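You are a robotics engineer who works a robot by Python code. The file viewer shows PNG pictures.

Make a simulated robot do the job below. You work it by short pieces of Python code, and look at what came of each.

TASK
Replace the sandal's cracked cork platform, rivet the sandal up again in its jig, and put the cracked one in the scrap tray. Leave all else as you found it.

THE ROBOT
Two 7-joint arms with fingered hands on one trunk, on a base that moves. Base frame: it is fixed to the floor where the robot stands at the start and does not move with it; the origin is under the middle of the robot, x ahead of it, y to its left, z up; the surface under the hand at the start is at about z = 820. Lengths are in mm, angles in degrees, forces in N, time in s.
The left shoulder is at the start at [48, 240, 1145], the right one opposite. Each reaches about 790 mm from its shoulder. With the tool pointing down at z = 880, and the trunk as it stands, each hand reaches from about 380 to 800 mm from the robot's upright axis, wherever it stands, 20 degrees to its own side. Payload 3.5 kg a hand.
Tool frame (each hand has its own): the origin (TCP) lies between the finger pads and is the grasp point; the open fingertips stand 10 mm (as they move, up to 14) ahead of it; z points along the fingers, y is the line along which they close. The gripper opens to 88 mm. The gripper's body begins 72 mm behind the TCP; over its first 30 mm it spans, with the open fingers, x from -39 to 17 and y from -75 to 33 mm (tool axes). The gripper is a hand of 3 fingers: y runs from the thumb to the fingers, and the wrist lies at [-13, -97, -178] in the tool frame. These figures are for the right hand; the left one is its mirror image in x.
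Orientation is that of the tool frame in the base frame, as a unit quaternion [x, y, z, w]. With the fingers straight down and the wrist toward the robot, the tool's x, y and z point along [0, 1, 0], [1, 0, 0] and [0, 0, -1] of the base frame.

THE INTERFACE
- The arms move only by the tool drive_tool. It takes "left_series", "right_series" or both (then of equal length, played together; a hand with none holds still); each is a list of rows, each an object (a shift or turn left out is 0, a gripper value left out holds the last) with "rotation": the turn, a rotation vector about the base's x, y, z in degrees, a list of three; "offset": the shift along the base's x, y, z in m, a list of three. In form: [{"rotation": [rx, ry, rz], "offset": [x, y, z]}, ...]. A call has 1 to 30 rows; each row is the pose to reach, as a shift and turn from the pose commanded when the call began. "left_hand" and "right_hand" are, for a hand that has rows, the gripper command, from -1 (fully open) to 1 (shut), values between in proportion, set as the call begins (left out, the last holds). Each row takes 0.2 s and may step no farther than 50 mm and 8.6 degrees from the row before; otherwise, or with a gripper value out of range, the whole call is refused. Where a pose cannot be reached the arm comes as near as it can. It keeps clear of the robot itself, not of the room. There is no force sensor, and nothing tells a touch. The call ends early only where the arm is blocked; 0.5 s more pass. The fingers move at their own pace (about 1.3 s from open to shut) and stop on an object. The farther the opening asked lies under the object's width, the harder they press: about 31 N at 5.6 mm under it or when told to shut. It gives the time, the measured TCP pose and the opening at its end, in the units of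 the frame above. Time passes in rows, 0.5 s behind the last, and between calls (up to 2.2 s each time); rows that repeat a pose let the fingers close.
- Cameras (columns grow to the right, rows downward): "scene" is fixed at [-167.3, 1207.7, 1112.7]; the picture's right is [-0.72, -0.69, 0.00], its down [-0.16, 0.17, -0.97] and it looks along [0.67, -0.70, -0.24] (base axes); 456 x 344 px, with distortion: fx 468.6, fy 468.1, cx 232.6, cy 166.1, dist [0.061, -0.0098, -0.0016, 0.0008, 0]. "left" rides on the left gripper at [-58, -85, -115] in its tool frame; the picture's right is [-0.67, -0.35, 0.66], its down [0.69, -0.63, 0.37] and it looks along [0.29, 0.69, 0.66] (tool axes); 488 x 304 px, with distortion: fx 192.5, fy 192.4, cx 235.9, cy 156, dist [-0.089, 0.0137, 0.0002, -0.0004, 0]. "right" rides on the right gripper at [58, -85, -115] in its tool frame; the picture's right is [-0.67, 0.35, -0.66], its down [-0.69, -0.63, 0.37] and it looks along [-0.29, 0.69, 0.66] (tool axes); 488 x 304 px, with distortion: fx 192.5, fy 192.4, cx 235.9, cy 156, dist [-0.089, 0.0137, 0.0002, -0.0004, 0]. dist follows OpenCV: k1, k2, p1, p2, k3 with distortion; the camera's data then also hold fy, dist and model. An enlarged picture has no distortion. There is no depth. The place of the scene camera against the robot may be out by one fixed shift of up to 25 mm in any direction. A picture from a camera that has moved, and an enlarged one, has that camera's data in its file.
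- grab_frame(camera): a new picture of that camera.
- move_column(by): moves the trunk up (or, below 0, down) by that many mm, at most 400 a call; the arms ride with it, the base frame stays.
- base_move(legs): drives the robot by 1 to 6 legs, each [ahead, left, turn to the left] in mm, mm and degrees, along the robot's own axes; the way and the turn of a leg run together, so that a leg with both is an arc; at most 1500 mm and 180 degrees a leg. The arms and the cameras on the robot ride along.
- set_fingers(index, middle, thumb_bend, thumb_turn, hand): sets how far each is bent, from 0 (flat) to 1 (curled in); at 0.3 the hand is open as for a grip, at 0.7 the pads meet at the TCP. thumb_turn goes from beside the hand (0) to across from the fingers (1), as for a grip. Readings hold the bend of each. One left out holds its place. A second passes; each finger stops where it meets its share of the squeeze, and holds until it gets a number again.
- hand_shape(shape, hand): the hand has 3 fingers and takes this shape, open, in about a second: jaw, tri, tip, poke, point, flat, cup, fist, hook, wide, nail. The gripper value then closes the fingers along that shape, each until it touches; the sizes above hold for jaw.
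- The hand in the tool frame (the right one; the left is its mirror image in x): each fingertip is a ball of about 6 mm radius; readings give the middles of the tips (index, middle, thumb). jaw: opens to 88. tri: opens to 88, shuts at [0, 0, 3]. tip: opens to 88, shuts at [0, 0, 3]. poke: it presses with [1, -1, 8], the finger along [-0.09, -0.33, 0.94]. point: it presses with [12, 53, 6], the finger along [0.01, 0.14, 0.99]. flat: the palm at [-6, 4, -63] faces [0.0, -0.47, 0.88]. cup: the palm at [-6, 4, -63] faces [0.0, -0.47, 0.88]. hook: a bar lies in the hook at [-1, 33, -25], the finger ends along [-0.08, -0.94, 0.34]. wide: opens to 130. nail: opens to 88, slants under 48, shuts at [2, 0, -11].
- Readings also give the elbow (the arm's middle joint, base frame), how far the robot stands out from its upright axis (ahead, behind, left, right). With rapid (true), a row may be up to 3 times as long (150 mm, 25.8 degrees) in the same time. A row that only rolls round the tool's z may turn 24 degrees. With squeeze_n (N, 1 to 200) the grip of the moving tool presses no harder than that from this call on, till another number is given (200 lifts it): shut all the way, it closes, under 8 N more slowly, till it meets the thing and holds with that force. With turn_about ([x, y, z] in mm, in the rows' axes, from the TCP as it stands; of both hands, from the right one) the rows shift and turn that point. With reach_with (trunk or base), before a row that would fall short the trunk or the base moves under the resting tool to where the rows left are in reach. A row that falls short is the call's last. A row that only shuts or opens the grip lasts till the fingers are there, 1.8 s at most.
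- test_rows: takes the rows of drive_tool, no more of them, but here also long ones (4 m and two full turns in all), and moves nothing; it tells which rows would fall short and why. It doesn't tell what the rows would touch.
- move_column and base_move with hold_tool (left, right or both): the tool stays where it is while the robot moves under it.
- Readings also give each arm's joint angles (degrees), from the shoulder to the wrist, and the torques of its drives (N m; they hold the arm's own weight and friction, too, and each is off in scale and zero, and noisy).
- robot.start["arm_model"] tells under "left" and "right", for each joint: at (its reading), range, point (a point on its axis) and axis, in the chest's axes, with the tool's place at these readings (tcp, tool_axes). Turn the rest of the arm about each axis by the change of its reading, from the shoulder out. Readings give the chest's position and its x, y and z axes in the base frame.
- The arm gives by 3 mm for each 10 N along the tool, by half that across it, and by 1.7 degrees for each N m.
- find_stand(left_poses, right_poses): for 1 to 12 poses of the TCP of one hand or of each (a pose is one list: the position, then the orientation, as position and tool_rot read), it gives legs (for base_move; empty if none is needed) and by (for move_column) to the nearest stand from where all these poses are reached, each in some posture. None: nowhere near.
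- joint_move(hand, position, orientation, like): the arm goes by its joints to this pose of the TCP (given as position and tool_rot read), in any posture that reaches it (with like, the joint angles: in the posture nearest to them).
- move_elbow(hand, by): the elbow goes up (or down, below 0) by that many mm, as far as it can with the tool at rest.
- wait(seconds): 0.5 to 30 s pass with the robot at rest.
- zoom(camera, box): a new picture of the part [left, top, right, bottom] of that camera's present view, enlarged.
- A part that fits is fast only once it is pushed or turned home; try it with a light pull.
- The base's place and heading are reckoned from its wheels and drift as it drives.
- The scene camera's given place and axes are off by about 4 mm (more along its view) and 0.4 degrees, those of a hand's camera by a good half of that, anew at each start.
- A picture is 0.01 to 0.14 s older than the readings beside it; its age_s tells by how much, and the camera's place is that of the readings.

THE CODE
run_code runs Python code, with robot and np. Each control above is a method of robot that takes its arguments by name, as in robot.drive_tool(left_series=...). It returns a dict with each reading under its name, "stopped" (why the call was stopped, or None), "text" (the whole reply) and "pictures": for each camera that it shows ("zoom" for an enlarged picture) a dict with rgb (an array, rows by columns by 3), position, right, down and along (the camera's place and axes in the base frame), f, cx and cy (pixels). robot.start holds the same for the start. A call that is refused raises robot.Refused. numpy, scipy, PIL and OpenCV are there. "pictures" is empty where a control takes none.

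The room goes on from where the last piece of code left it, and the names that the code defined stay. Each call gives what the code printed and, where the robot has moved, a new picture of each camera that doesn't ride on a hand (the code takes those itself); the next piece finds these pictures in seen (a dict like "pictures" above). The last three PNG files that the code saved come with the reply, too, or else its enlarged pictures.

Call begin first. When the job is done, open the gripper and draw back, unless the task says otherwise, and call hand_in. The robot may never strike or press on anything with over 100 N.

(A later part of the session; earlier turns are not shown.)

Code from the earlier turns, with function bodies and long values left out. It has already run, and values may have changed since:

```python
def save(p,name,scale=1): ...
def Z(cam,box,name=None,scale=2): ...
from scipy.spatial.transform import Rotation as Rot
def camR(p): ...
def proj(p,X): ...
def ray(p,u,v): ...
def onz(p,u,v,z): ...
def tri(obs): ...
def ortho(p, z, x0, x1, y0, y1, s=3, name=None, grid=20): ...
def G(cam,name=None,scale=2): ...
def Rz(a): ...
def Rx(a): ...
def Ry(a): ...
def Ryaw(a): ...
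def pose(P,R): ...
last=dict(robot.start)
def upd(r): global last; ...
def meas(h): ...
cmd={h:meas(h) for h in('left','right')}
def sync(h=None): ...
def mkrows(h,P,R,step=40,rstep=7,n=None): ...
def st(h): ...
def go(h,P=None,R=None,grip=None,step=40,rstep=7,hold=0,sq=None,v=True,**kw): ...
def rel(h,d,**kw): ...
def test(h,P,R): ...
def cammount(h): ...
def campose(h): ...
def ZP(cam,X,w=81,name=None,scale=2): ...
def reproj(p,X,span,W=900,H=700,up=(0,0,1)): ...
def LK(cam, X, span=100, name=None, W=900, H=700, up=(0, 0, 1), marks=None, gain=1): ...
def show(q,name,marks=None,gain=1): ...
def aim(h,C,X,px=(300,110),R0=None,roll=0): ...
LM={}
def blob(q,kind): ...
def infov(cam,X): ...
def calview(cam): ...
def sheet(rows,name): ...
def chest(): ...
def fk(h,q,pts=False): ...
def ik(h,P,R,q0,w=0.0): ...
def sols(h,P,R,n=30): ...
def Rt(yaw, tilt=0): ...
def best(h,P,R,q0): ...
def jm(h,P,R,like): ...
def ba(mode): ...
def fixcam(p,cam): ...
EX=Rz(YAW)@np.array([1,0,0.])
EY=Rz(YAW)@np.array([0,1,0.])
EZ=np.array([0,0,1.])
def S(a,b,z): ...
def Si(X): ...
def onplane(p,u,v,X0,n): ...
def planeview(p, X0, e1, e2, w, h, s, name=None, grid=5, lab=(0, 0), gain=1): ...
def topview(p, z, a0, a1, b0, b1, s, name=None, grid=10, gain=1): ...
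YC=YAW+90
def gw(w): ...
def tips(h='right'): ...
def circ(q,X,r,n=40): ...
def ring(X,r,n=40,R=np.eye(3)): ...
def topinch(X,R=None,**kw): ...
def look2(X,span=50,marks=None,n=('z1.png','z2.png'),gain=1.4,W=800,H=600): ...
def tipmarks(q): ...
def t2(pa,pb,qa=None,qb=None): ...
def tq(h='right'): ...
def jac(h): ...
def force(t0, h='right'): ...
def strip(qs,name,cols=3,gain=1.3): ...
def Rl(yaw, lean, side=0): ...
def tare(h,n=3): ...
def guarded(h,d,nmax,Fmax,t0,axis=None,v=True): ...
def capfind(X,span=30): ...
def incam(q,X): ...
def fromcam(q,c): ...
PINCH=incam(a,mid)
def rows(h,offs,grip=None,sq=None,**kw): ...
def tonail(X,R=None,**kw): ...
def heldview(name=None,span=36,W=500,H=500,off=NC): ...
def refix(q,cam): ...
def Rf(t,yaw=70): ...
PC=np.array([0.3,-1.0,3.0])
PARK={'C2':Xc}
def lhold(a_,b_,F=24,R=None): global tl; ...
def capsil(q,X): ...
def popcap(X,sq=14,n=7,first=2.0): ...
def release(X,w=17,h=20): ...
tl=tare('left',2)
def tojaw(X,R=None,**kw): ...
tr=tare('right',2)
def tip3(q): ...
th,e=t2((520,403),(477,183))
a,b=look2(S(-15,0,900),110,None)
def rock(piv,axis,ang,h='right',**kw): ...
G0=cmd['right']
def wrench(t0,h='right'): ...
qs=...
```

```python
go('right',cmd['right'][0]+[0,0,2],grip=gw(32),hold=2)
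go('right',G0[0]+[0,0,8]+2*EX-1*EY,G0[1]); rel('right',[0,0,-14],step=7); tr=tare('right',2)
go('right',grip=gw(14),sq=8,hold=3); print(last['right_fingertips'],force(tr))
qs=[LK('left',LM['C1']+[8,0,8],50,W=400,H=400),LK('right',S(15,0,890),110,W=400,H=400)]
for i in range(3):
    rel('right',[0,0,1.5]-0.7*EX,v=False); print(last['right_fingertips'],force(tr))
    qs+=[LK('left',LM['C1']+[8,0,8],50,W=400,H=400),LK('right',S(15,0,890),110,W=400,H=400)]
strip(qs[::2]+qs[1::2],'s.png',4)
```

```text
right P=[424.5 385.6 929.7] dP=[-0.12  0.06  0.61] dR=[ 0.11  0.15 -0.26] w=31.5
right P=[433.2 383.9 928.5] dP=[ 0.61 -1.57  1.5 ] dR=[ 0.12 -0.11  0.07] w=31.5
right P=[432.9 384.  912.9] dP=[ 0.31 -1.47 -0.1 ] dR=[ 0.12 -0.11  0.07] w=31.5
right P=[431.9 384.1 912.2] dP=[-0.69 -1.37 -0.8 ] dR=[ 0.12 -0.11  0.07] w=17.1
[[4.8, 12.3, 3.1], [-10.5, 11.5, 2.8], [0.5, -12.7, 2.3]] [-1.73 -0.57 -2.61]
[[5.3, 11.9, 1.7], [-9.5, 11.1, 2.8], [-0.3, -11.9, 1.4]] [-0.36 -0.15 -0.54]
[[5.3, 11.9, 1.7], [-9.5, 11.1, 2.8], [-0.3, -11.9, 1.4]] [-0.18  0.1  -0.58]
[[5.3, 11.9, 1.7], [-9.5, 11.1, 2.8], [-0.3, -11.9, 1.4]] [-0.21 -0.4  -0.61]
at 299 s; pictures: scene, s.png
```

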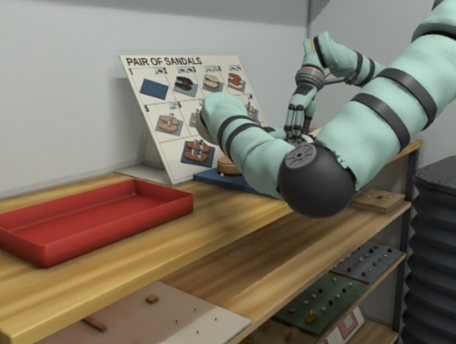

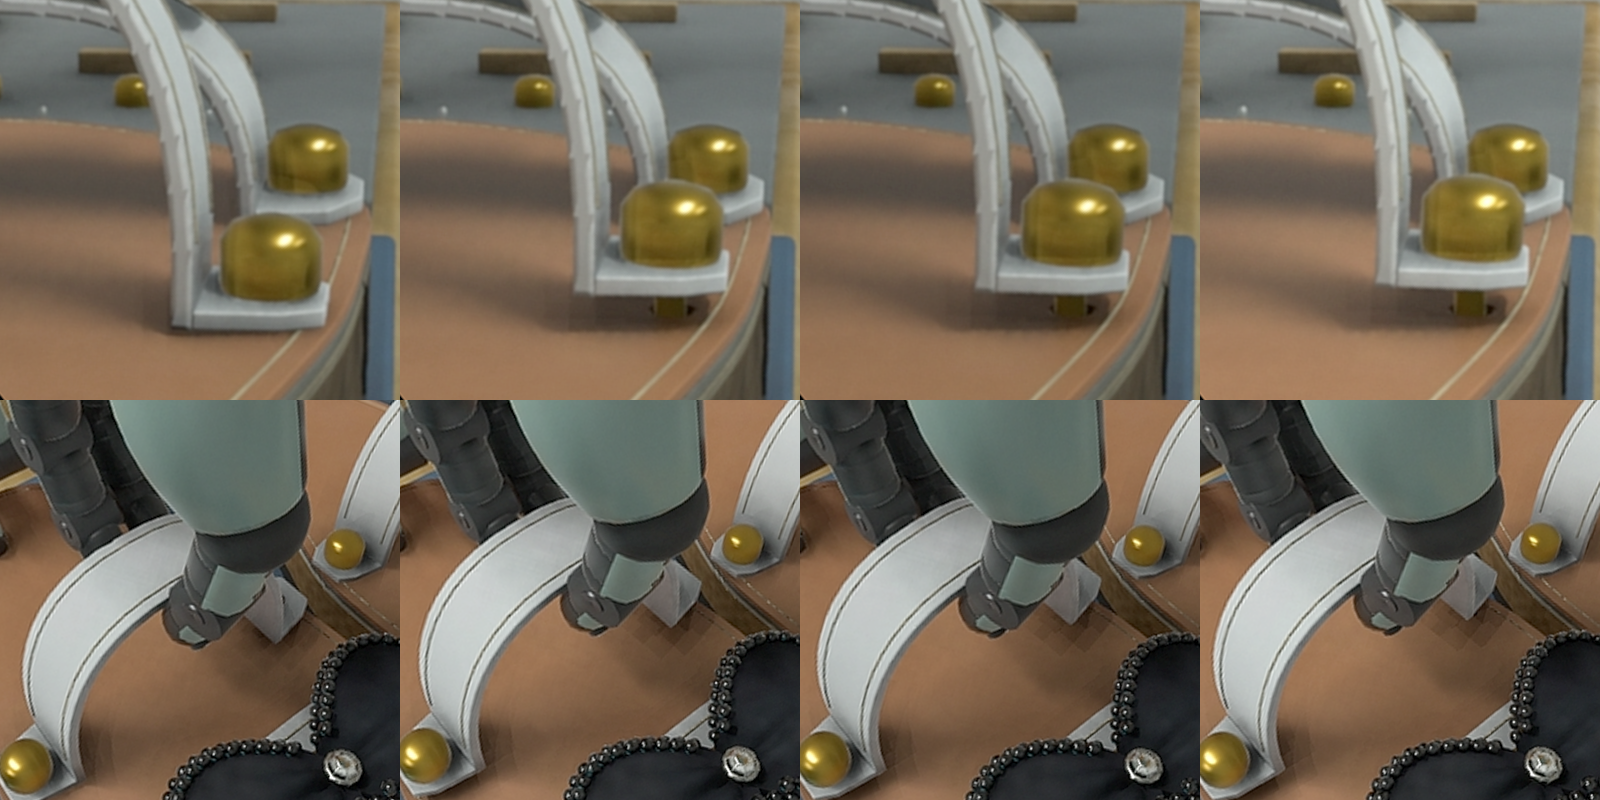

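```python
qs=[]
for d in([0,0,-2.5]+1.2*EX,[0,0,-2.5]+0.9*EX,[0,0,-2.]):
    rel('right',d,v=False); print(last['right_fingertips'],force(tr))
    qs+=[LK('left',LM['C1']+[8,0,8],50,W=400,H=400),LK('right',S(15,0,890),110,W=400,H=400)]
strip(qs[::2]+qs[1::2],'s.png',3)
```

```text
[[5.3, 11.9, 1.7], [-9.8, 11.2, 1.7], [-0.5, -11.2, 0.9]] [-0.43 -0.32  0.49]
[[5.0, 10.1, 3.4], [-8.3, 10.9, 1.7], [0.6, -9.7, 1.4]] [-0.54 -0.79  1.59]
[[5.0, 10.1, 3.4], [-9.8, 10.7, 2.6], [-1.3, -12.4, 2.4]] [-0.6  -1.84  1.81]
at 301 s; pictures: scene, s.png
```

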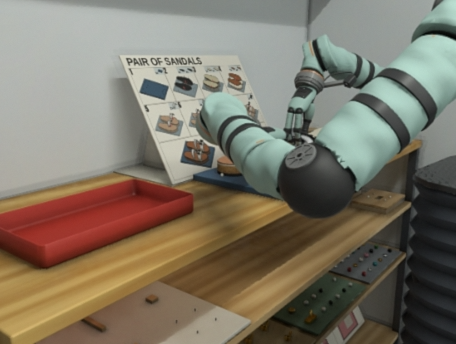

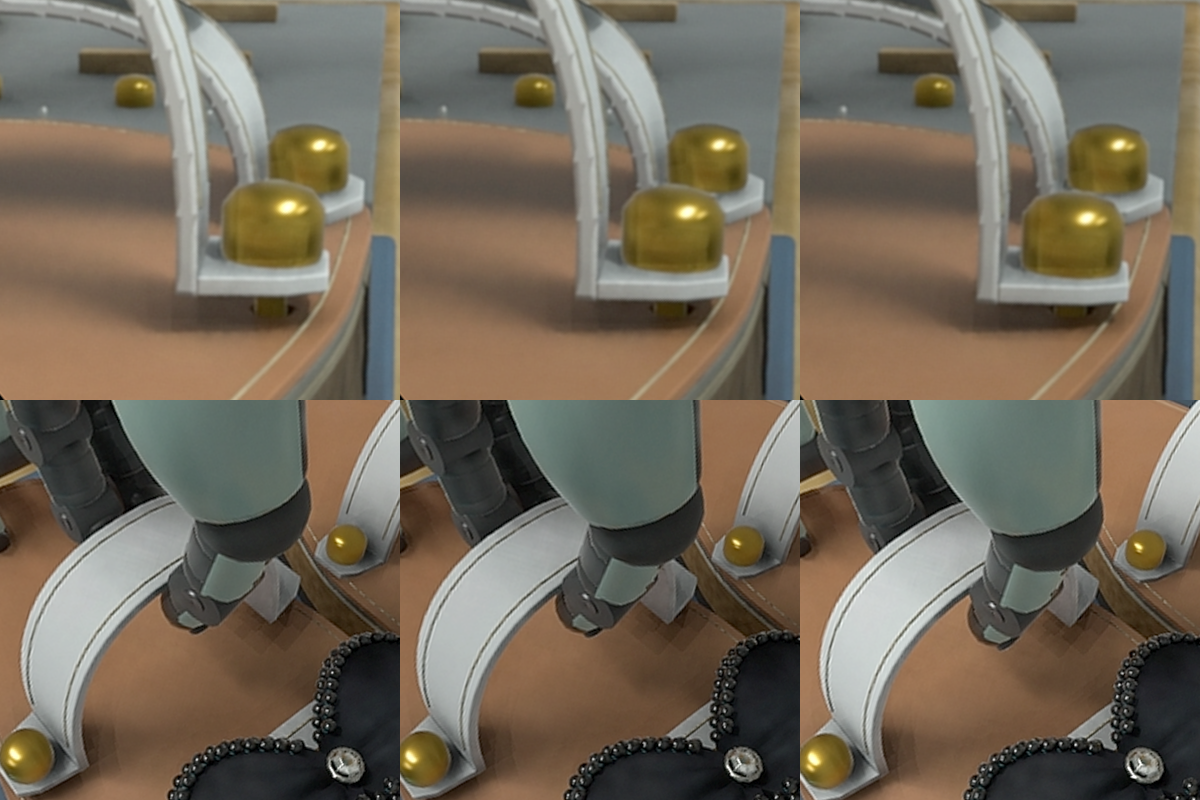

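```python
a=LK('right',S(35,-3,875),60,'z1.png',W=800,H=600,gain=1.3)
b=LK('left',S(-25,0,890),90,'z2.png',W=800,H=700,gain=1.3)
```

```text
at 301 s; pictures: z1.png, z2.png
```

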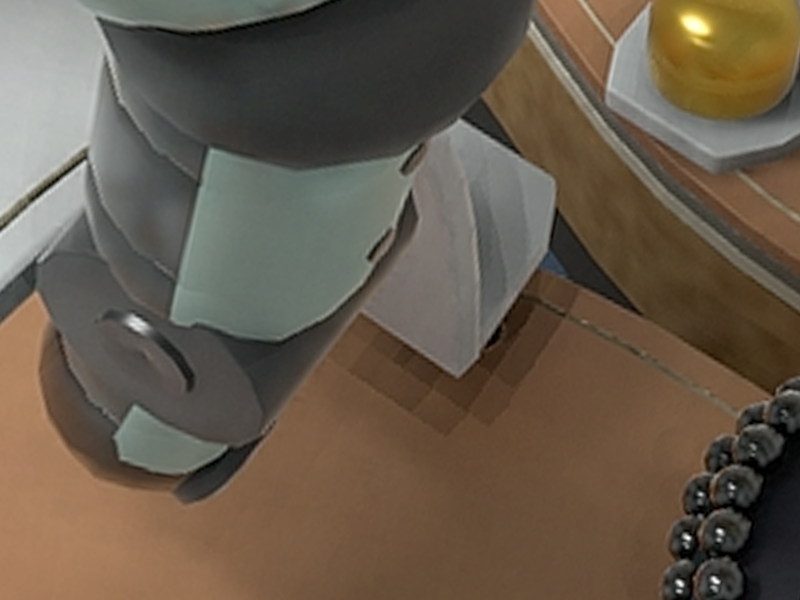

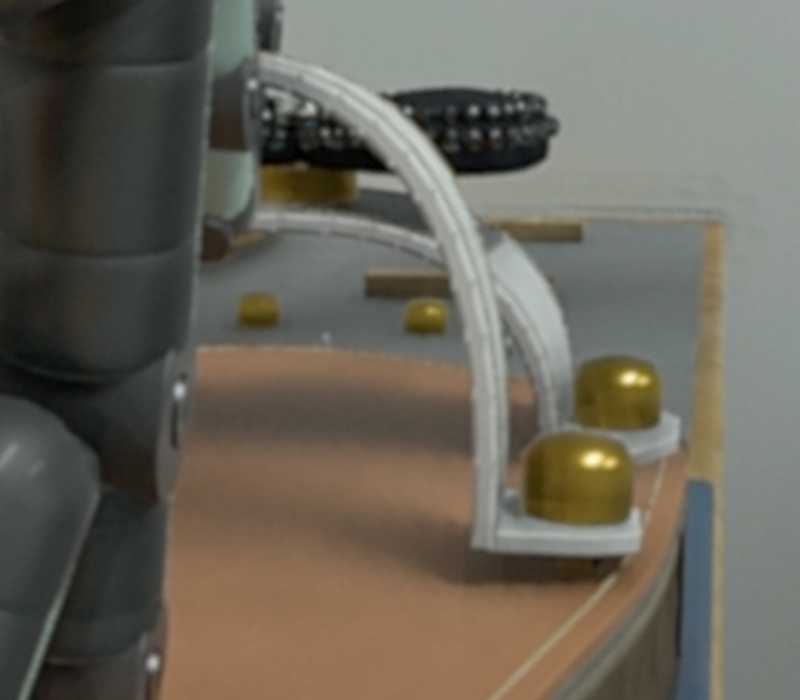

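```python
for z in(870,872,873,874): print(z,Si(onz(a,459,376,z)),Si(onz(a,556,181,z+2)))
print('hole',Si(onz(a,492,340,865.5)))
go('right',grip=1,sq=1,hold=2,v=False); print(last['right_fingertips'],force(tr))
go('right',grip=gw(24),hold=3,v=False); print(last['right_fingertips'],force(tr))
a=LK('right',S(35,-3,875),60,'z1.png',W=800,H=600,gain=1.3)
b=LK('left',S(-25,0,890),90,'z2.png',W=800,H=700,gain=1.3)
```

```text
870 [ 35.59  -8.53 870.  ] [ 54.34  -2.05 872.  ]
872 [ 34.39  -9.55 872.  ] [ 52.88  -3.18 874.  ]
873 [ 33.79 -10.07 873.  ] [ 52.15  -3.74 875.  ]
874 [ 33.19 -10.58 874.  ] [ 51.42  -4.3  876.  ]
hole [ 42.74  -5.72 865.5 ]
[[3.6, 10.8, 2.7], [-9.0, 6.2, 4.0], [0.2, -11.6, 3.1]] [-0.34 -0.4  -0.12]
[[5.3, 17.7, 2.2], [-9.7, 18.2, 3.9], [-0.6, -18.8, 3.1]] [-0.04 -0.54  0.32]
at 304 s; pictures: scene, z1.png, z2.png
```

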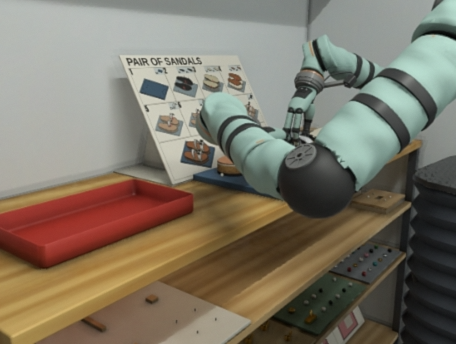

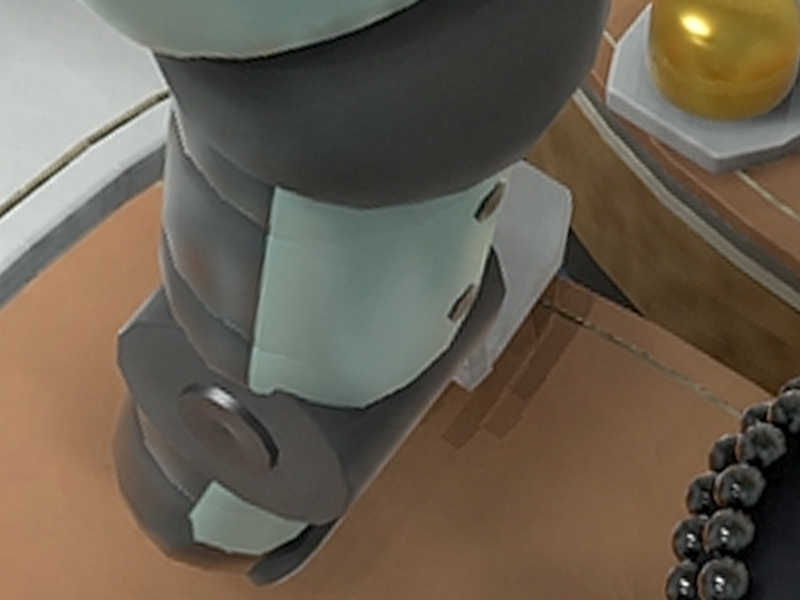

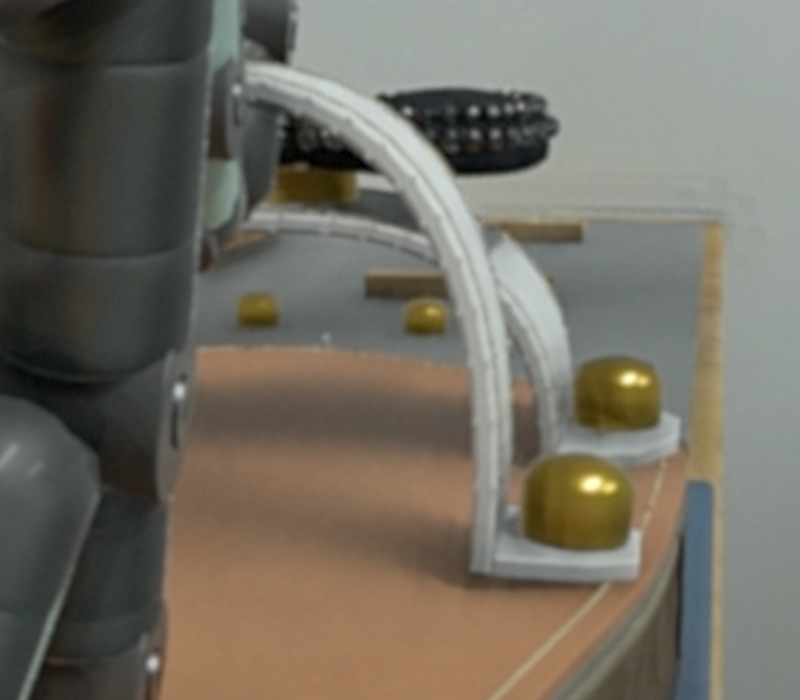

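```python
go('right',grip=gw(36),hold=2,v=False); rel('right',[0,0,50],step=12)
upd(robot.hand_shape(shape='tip',hand='right'))
topinch(S(-55,-1,960),Rt(YC,22),grip=gw(20),sq=10)
topinch(S(-45,-1,910)); topinch(S(-44.5,-1,890),step=10); tr=tare('right',2)
def capcorr(X,pc=None,show_=True,span=30):
    pc=PINCH if pc is None else pc
    o=capfind(X,span); Xc,e=tri([(q,bb[0],bb[1]) for q,bb in o]); N=fromcam(o[0][0],pc)
    print('cap',Si(Xc),'e',e,'area',[round(bb[2]*(span/300)**2) for q,bb in o],'pinch',Si(N))
    if show_: strip([q for q,bb in o],'s.png',2)
    return Xc,N
PINCH=np.array([-9.6,28.9,151.8])
Xc,N=capcorr(LM['C1']); print(last['right_fingertips'])
```

```text
right P=[430.9 385.6 958.2] dP=[-1.69  0.13 -2.3 ] dR=[ 0.12 -0.11  0.07] w=35.3
right P=[376.5 379.9 962.3] dP=[ 0.02 -0.29 -0.59] dR=[-0.12 -0.06 -0.07] w=26.6
right P=[386.  381.7 910.8] dP=[-0.41  0.34 -2.09] dR=[-0.14  0.27 -0.06] w=18.0
right P=[386.8 380.6 891. ] dP=[-0.11 -0.82 -1.89] dR=[-0.15  0.16  0.05] w=18.0
cap [-45.14  -2.27 871.95] e [0.32 0.32] area [127, 110] pinch [-44.42  -1.43 888.68]
[[0.3, 16.2, 4.4], [-7.8, -3.2, -39.7], [-0.4, -16.2, 2.3]]
at 311 s; pictures: scene, s.png
```

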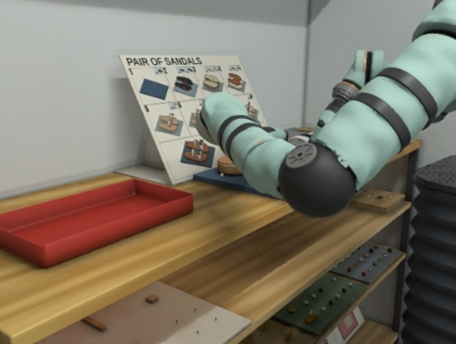

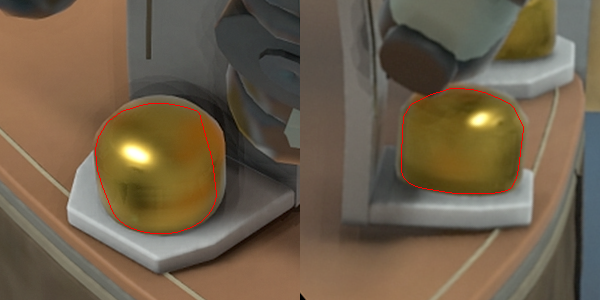

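```python
d=Xc-N; rel('right',np.array([d[0],d[1],-10])+0.7*EX,step=5)
guarded('right',[0,0,-1.2],8,2,tr)
a=LK('right',LM['C1']+[0,0,2],45,W=700,H=600); N=fromcam(a,PINCH); print(Si(N)); show(a,'z1.png',[N,capsil(a,N*[1,1,0]+[0,0,N[2]-1.2])],1.3)
b=LK('left',LM['C1']+[0,0,2],45,'z2.png',W=700,H=600)
```

```text
right P=[387.7 379.3 882.7] dP=[ 0.72 -1.28 -0.19] dR=[-0.11  0.16 -0.18] w=18.0
   [-45.37  -0.83 881.69] dP [ 0.82 -1.58 -0.89] F [-0.54 -1.42  1.65]
   [-45.37  -0.83 880.49] dP [ 0.52 -1.48 -0.99] F [-0.45 -1.13  1.15]
   [-45.37  -0.83 879.29] dP [ 0.82 -2.18 -1.49] F [-0.54 -1.55  1.76]
   [-45.37  -0.83 878.09] dP [ 0.02  0.32 -2.29] F [-0.16 -0.96  0.88]
   [-45.37  -0.83 876.89] dP [-0.38 -0.98 -0.59] F [-0.11 -0.46  0.69]
   [-45.37  -0.83 875.69] dP [0.82 0.12 1.51] F [ 0.05 -0.4   0.23]
   [-45.37  -0.83 874.49] dP [-1.28  0.82  2.41] F [ 0.14 -1.68  5.56]
[-45.26  -1.72 873.4 ]
at 316 s; pictures: scene, z1.png, z2.png
```

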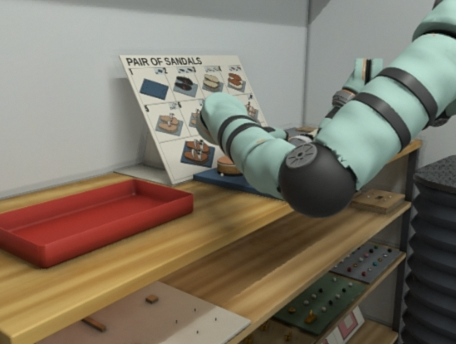

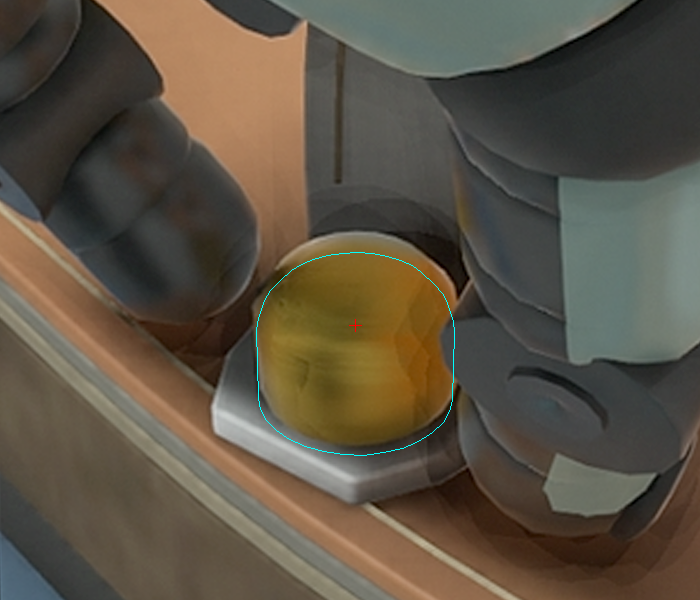

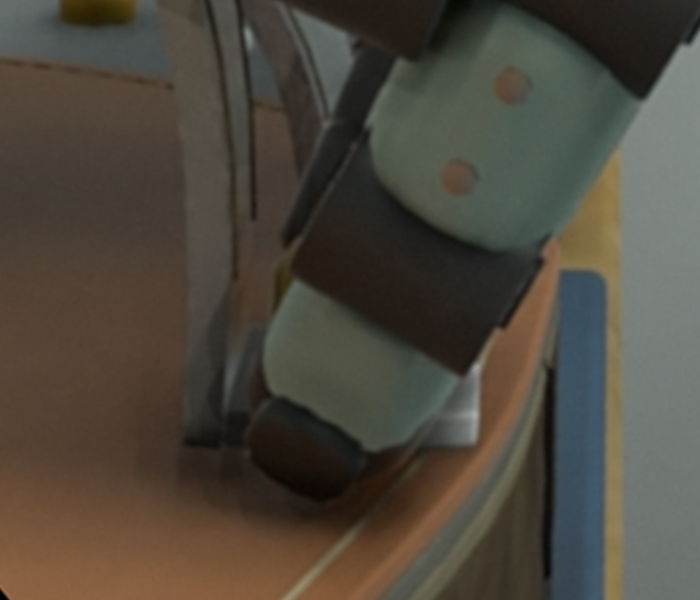

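```python
rel('right',0.5*EX+0.3*EY+[0,0,1.5],v=False); rel('right',[0,0,-0.7],v=False); print(force(tr))
go('right',grip=1,sq=3,hold=1,v=False); print(last['right_fingertips'][::2],force(tr))
qs=[LK('right',LM['C1']+[0,0,4],40,W=400,H=400),LK('left',LM['C1']+[0,0,4],40,W=400,H=400)]
for dz in(2.5,2.5):
    rel('right',[0,0,dz],v=False); print(last['right_fingertips'][::2],force(tr))
    qs+=[LK('right',LM['C1']+[0,0,4],40,W=400,H=400),LK('left',LM['C1']+[0,0,4],40,W=400,H=400)]
strip(qs[::2]+qs[1::2],'s.png',3)
```

```text
[ 0.58 -0.15  1.92]
[[0.0, 10.3, 3.8], [-0.4, -12.5, 2.6]] [0.69 0.57 2.87]
[[-0.1, 9.4, 3.9], [-1.2, -10.9, 3.4]] [-0.02  0.36  0.65]
[[-0.1, 9.4, 3.9], [0.9, -11.6, 3.5]] [ 0.03 -0.42  0.22]
at 319 s; pictures: scene, s.png
```

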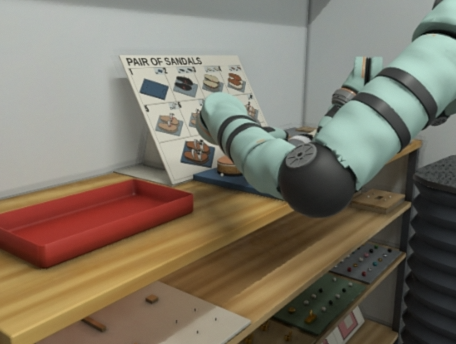

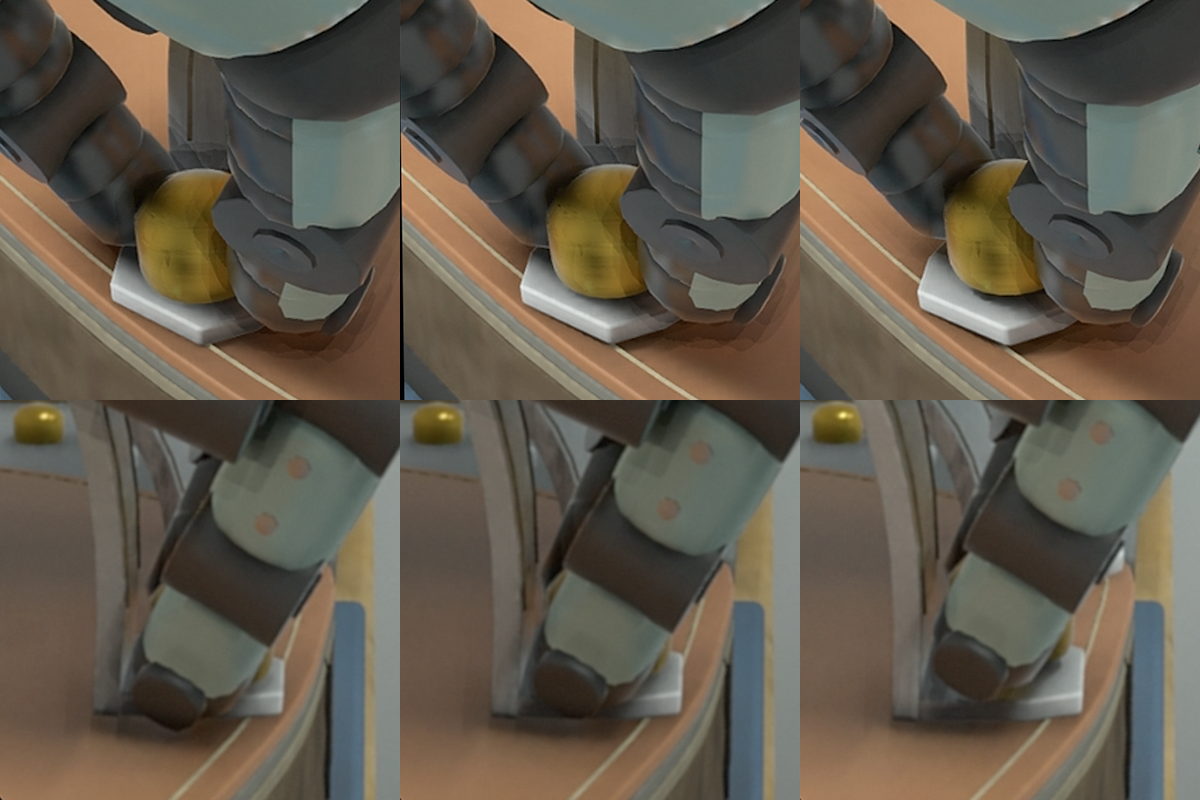

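```python
rel('right',[0,0,5],step=2.5,v=False); h0=heldview(W=400,H=400,off=PC)
rel('right',[0,0,12]-1*EX,step=6,v=False); h1=heldview(W=400,H=400,off=PC)
strip([h0,h1],'s.png',2); print(last['right_fingertips'][::2],force(tr))
```

```text
[[-0.1, 9.4, 3.9], [0.9, -11.6, 3.5]] [-0.32 -0.69  0.37]
at 321 s; pictures: scene, s.png
```

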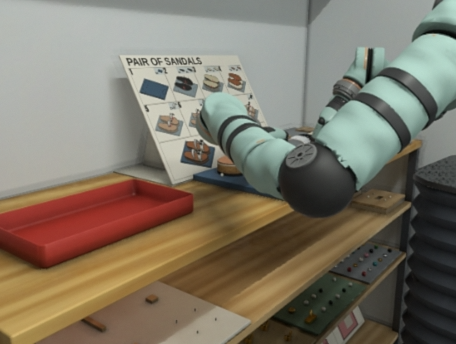

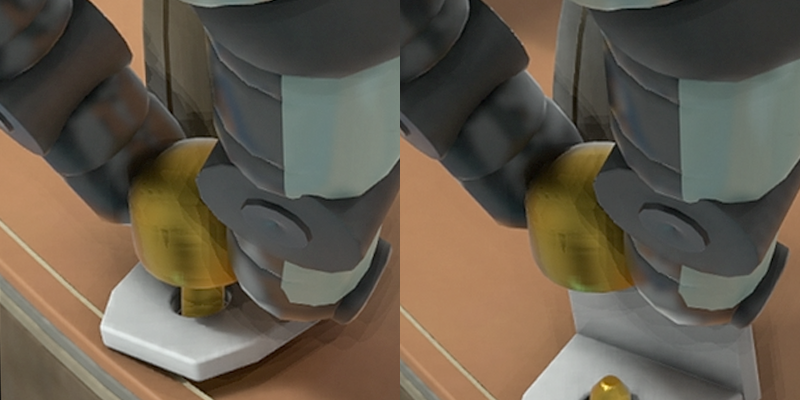

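```python
PK1=np.array([487,99,0.])
rel('right',[0,0,45],step=25,v=False)
topinch([450,300,945]); topinch(PK1+[0,0,930]); topinch(PK1+[0,0,846],step=30); tm=tare('right',2)
guarded('right',[0,0,-4],2,2,tm); guarded('right',[0,0,-1],8,2,tm)
q=release(PK1+[0,0,833])
```

```text
right P=[449.4 300.2 947.6] dP=[ 0.36 -0.69 -0.29] dR=[ 0.    0.17 -0.15] w=2.1
right P=[487.  101.  933.4] dP=[0.96 1.11 0.51] dR=[-0.13  0.16 -0.06] w=2.1
right P=[486.4 100.2 850.2] dP=[0.36 0.31 1.31] dR=[ 0.    0.17 -0.15] w=2.1
   [  20.27 -291.17  844.89] dP [1.46 0.31 0.31] F [-1.3  -0.99  1.3 ]
   [  20.27 -291.17  840.89] dP [ 0.06 -0.19  1.31] F [-0.56 -0.94  0.7 ]
   [  20.27 -291.17  839.89] dP [-0.04  0.41  0.71] F [-0.74 -0.8   1.15]
   [  20.27 -291.17  838.89] dP [1.06 0.61 1.51] F [-0.57 -0.86  1.19]
   [  20.27 -291.17  837.89] dP [0.86 0.51 2.11] F [1.5  0.23 1.83]
   [  20.27 -291.17  836.89] dP [0.86 1.11 3.01] F [ 0.51 -1.67  4.19]
[[0.9, 8.8, 4.0], [-0.5, -12.8, 3.0]]
[[-0.1, 16.5, 2.5], [-1.0, -17.5, 2.5]]
at 334 s; pictures: scene, s.png
```

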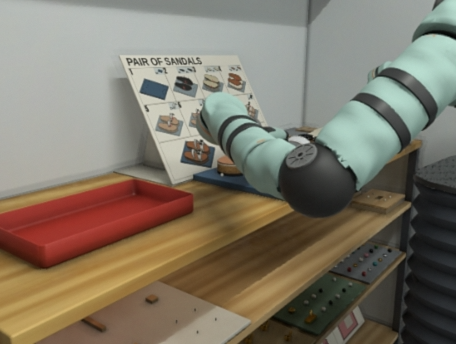

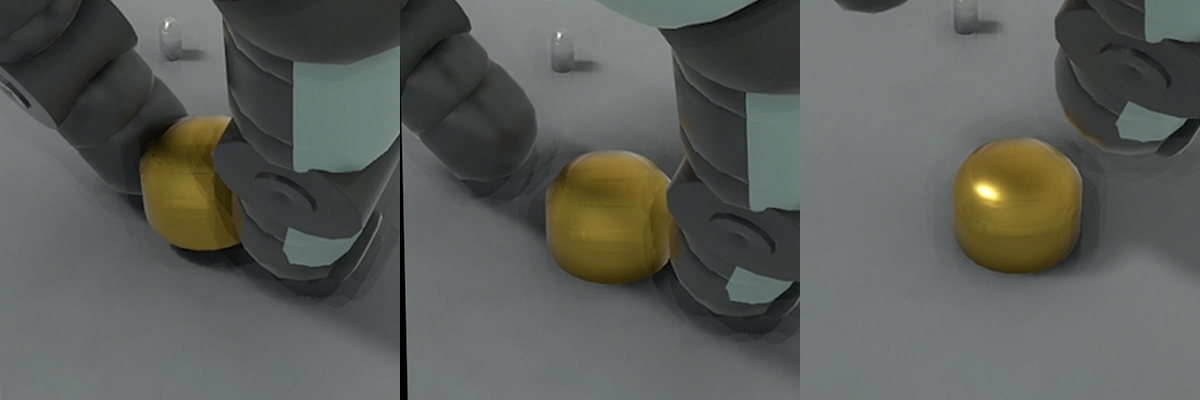

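```python
PARK['C1']=onz(q,218,205,832.3); print(PARK['C1'])
go('right',cmd['right'][0]+[0,0,100]); topinch(S(0,-61,965),Rt(YC,0),grip=gw(34),sq=10)
guarded('left',[0,0,-2.5],6,24,tl)
topinch(S(-0.5,-61,925),step=15); tr=tare('right',2)
a=LK('right',S(0,-60,905),90,W=900,H=700); N=fromcam(a,PINCH); print(Si(N)); show(a,'z1.png',[N],1.8)
b=LK('left',S(-10,-60,905),80,'z2.png',W=800,H=600,gain=1.5)
```

```text
[488.36  97.81 832.3 ]
right P=[486.1  99.3 957.9] dP=[ 0.06 -0.59  1.01] dR=[-0.1   0.05 -0.18] w=18.8
right P=[441.9 326.4 966.8] dP=[ 2.66 -0.75 -1.2 ] dR=[-0.22 -0.13 -0.05] w=33.9
   [-11.12  84.64 863.13] dP [1.28 1.73 6.87] F [ 3.4   0.61 16.05]
   [-11.12  84.64 860.63] dP [0.58 3.23 8.87] F [ 1.98  2.34 23.61]
   [-11.12  84.64 858.13] dP [ 0.78  3.03 11.37] F [ 1.33  1.99 29.78]
right P=[438.8 328.  928.1] dP=[0.06 0.91 0.1 ] dR=[ 0.01 -0.23 -0.05] w=33.9
[ -0.12 -60.62 926.07]
at 341 s; pictures: scene, z1.png, z2.png
```

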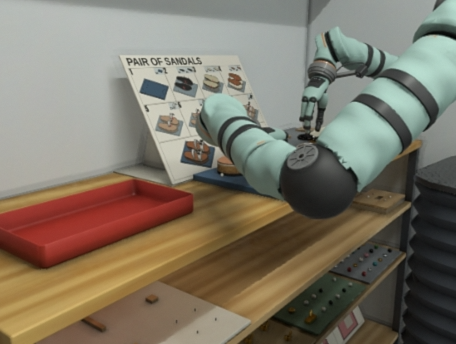

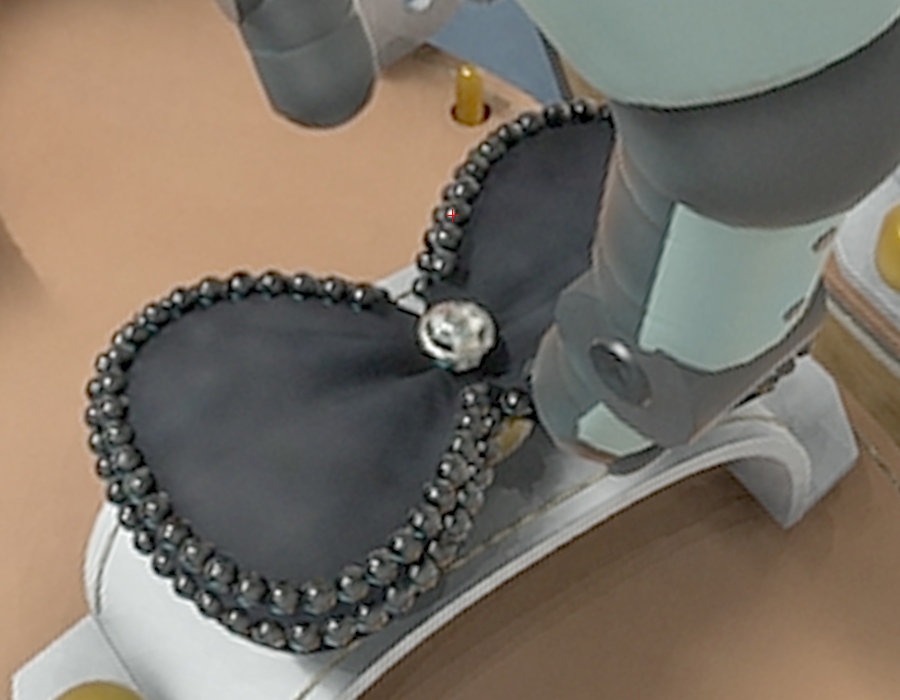

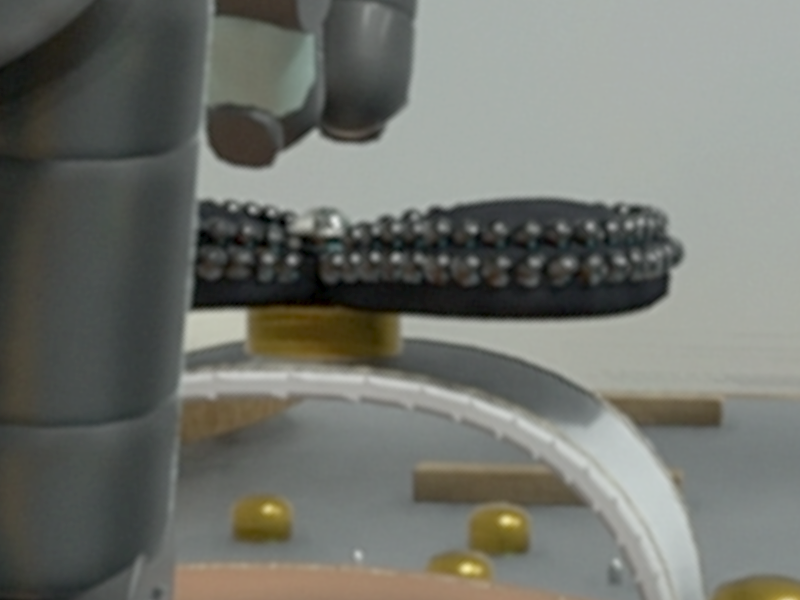

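```python
J,e=t2((456,335),(320,222)); print(Si(J),e)
print('bow bottom',Si(onplane(b,320,306,S(0,-54,0),EY)),'strap top',Si(onplane(b,320,368,S(0,-44,0),EY)))
d=J-N; rel('right',[d[0],d[1],-10],step=10,v=False); go('right',grip=gw(28),hold=1,v=False)
rel('right',[0,0,d[2]+10-5],step=6); print(force(tr))
go('right',grip=1,sq=5,hold=2,v=False); print(last['right_fingertips'][::2],force(tr))
a=LK('right',S(0,-60,905),70,'z1.png',W=700,H=600,gain=1.8)
b=LK('left',S(-20,-60,890),90,'z2.png',W=800,H=600,gain=1.5)
```

```text
[ -1.38 -63.29 912.42] 0.2260911469612684
bow bottom [ -3.07 -54.   904.81] strap top [ -5.12 -44.   899.81]
right P=[437.8 324.8 909.5] dP=[-0.01  0.51  0.15] dR=[-0.1  -0.24 -0.16] w=29.6
[ 0.05 -0.64  0.68]
[[-0.7, 12.8, 2.8], [0.1, -13.3, 1.9]] [ 0.4  -0.1   0.68]
at 346 s; pictures: scene, z1.png, z2.png
```

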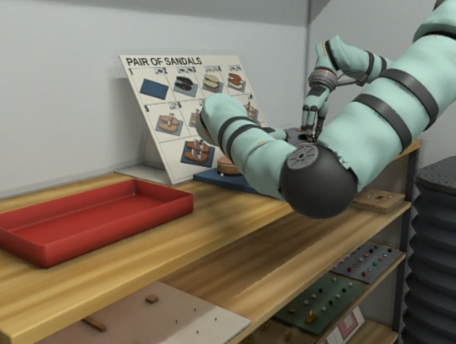

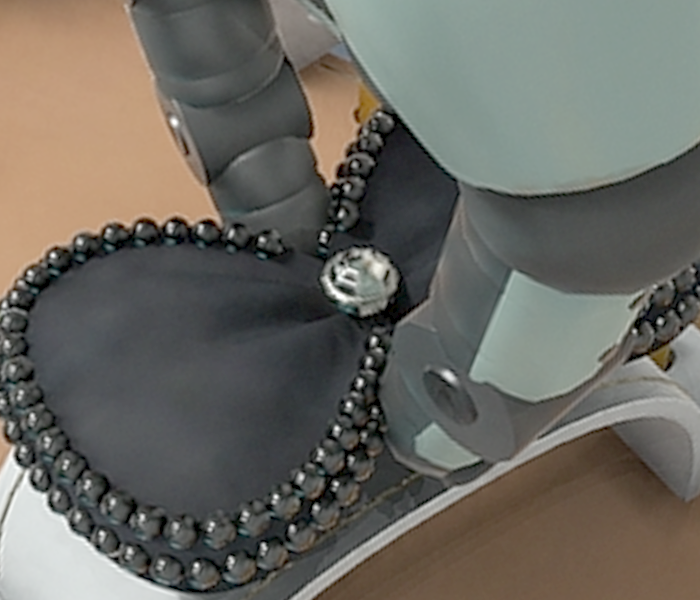

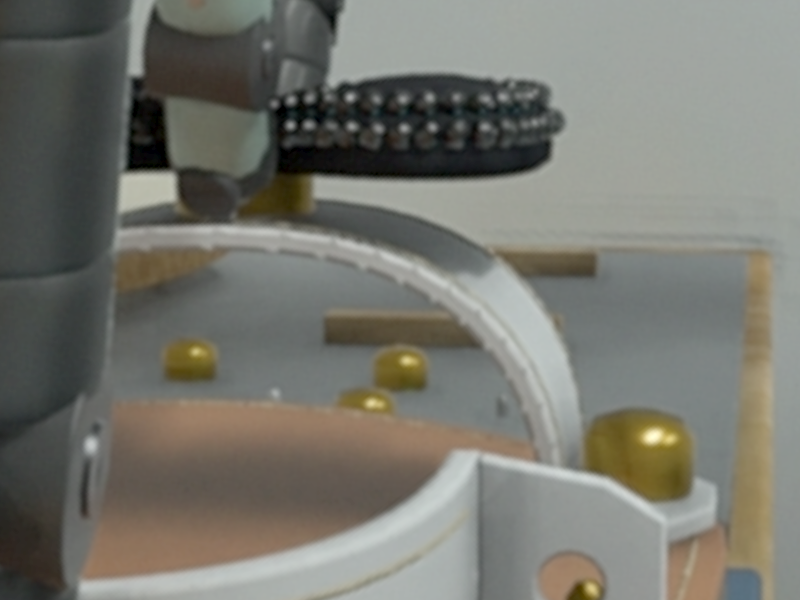

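```python
G('left','l.png'); G('right','r.png')
LK('left',S(-20,20,875),120,'z1.png',gain=1.3)
```

```text
at 346 s; pictures: l.png, r.png, z1.png
```

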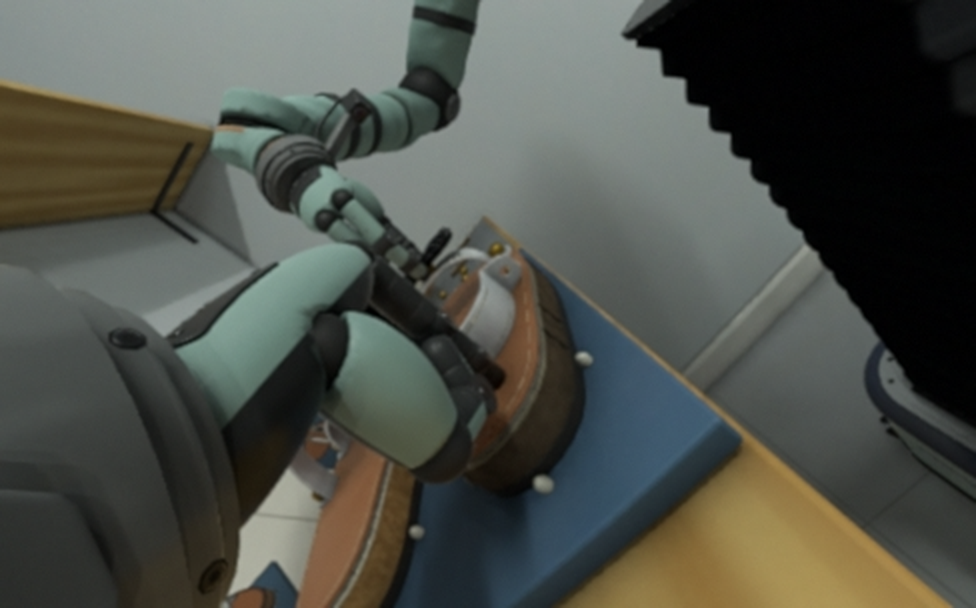

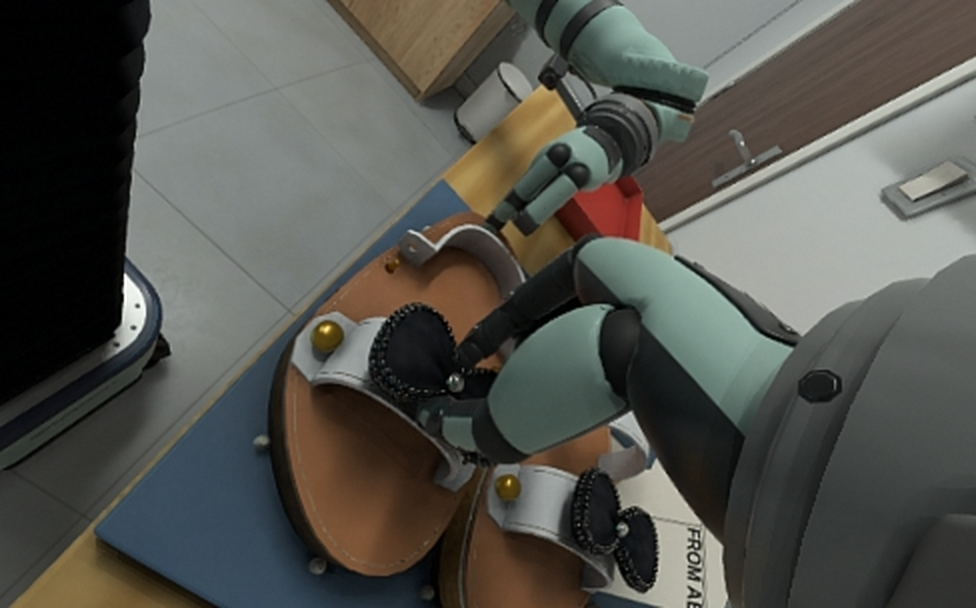

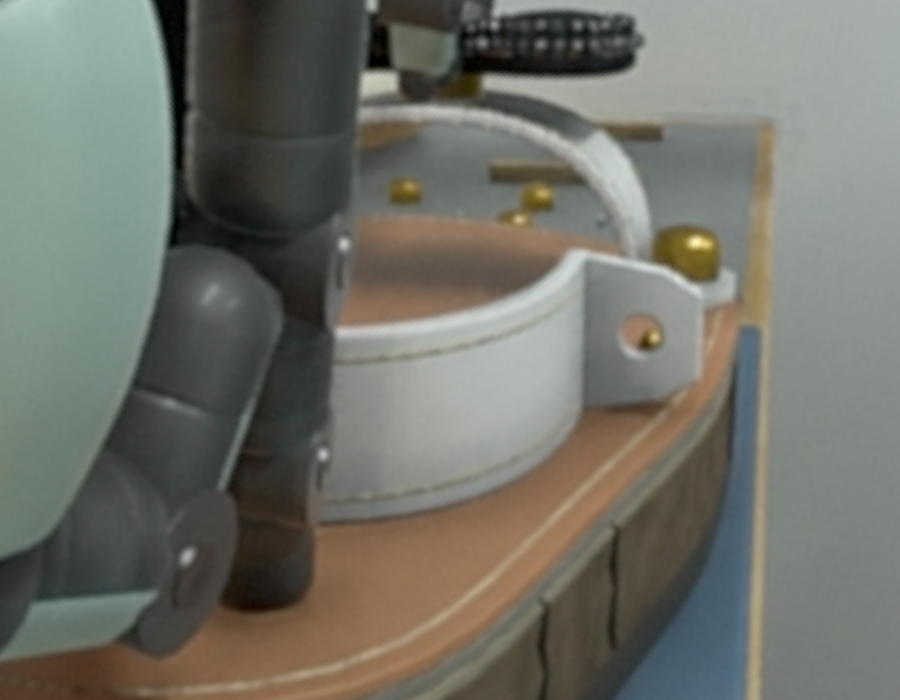

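```python
G0=cmd['right']
go('right',grip=1,sq=10,v=False); print(last['right_fingertips'][::2],force(tr))
qs=[LK('left',S(-25,-60,888),70,W=500,H=400)]; Fmin=0
for i in range(4):
    rel('right',[0,0,1.0]-0.4*EX,v=False); F=force(tr); print(last['right_fingertips'][::2],F)
    qs.append(LK('left',S(-25,-60,888),70,W=500,H=400))
    if Fmin<-1.8 and F[2]>Fmin+1.5: break
    Fmin=min(Fmin,F[2])
qs.append(LK('right',S(30,-65,885),70,W=500,H=400))
strip(qs,'s.png',3)
```

```text
[[-0.7, 12.8, 2.8], [0.1, -13.3, 1.9]] [ 0.98 -0.05  1.03]
[[-0.7, 12.8, 2.8], [0.1, -13.3, 1.9]] [ 1.01 -0.61  0.56]
[[-0.7, 12.8, 2.8], [0.1, -13.3, 1.9]] [ 0.64 -1.01  0.35]
[[-0.7, 12.8, 2.8], [0.1, -13.3, 1.9]] [ 0.12 -1.11 -0.56]
[[-0.6, 12.2, 2.5], [-0.4, -13.0, 2.1]] [ 1.76  0.64 -0.69]
at 349 s; pictures: scene, s.png
```

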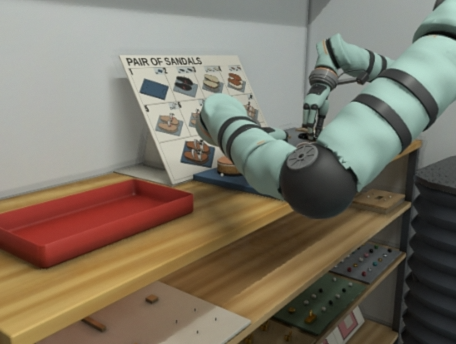

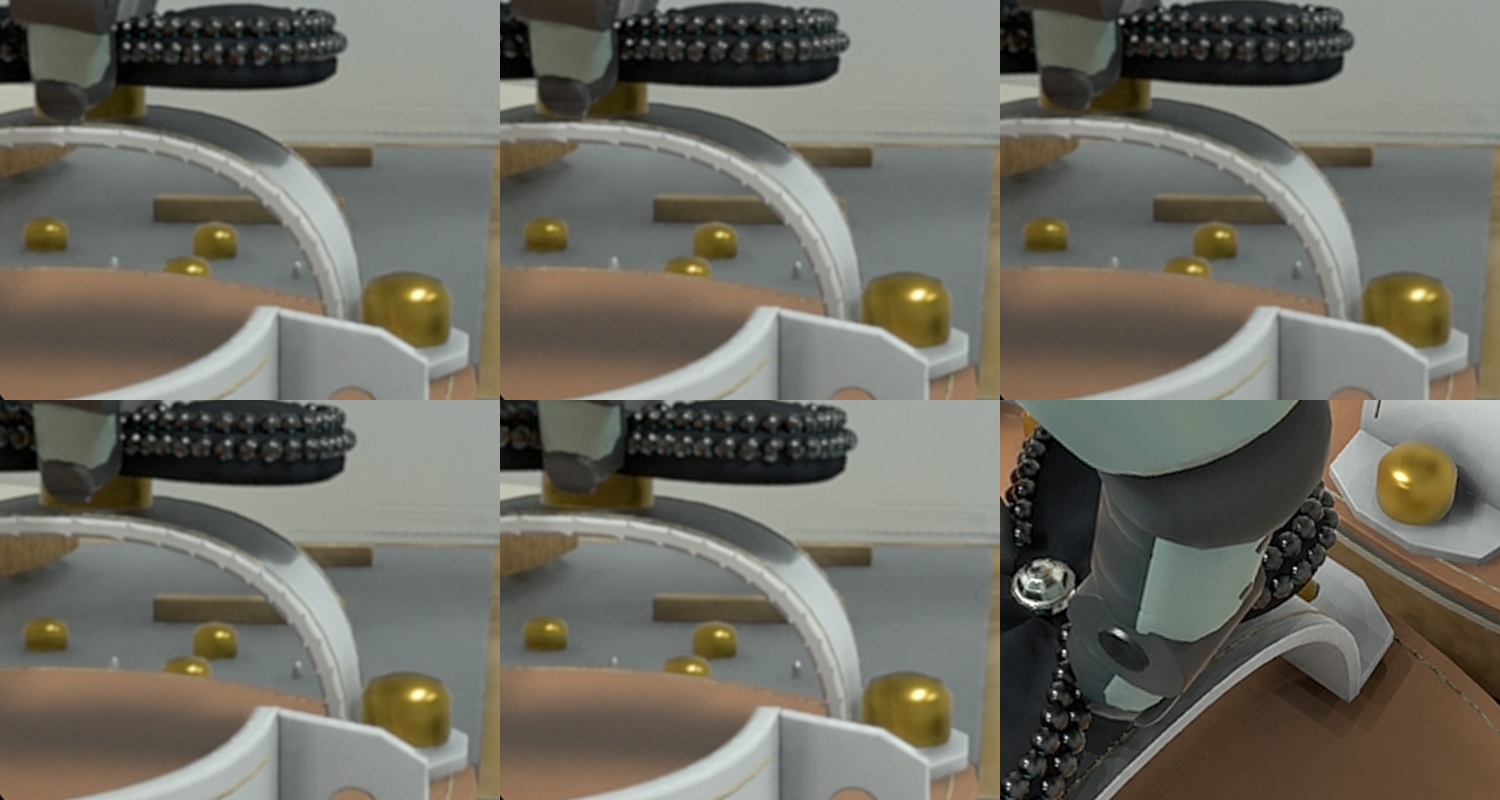

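```python
qs=[]
for i in range(3):
    rel('right',[0,0,1.0]-0.3*EX,v=False); F=force(tr); print(last['right_fingertips'][::2],F)
    qs.append(LK('left',S(-25,-60,890),70,W=500,H=400))
    if Fmin<-1.8 and F[2]>Fmin+1.5: break
    Fmin=min(Fmin,F[2])
strip(qs,'s.png',3)
```

```text
[[1.2, 10.0, 3.8], [0.0, -10.6, 1.2]] [ 1.73 -0.09  1.74]
[[0.4, 7.9, 2.9], [-0.4, -9.0, 2.1]] [3.44 1.09 0.83]
[[0.4, 7.9, 2.9], [-0.4, -9.0, 2.1]] [ 0.77 -0.32 -1.54]
at 351 s; pictures: scene, s.png
```

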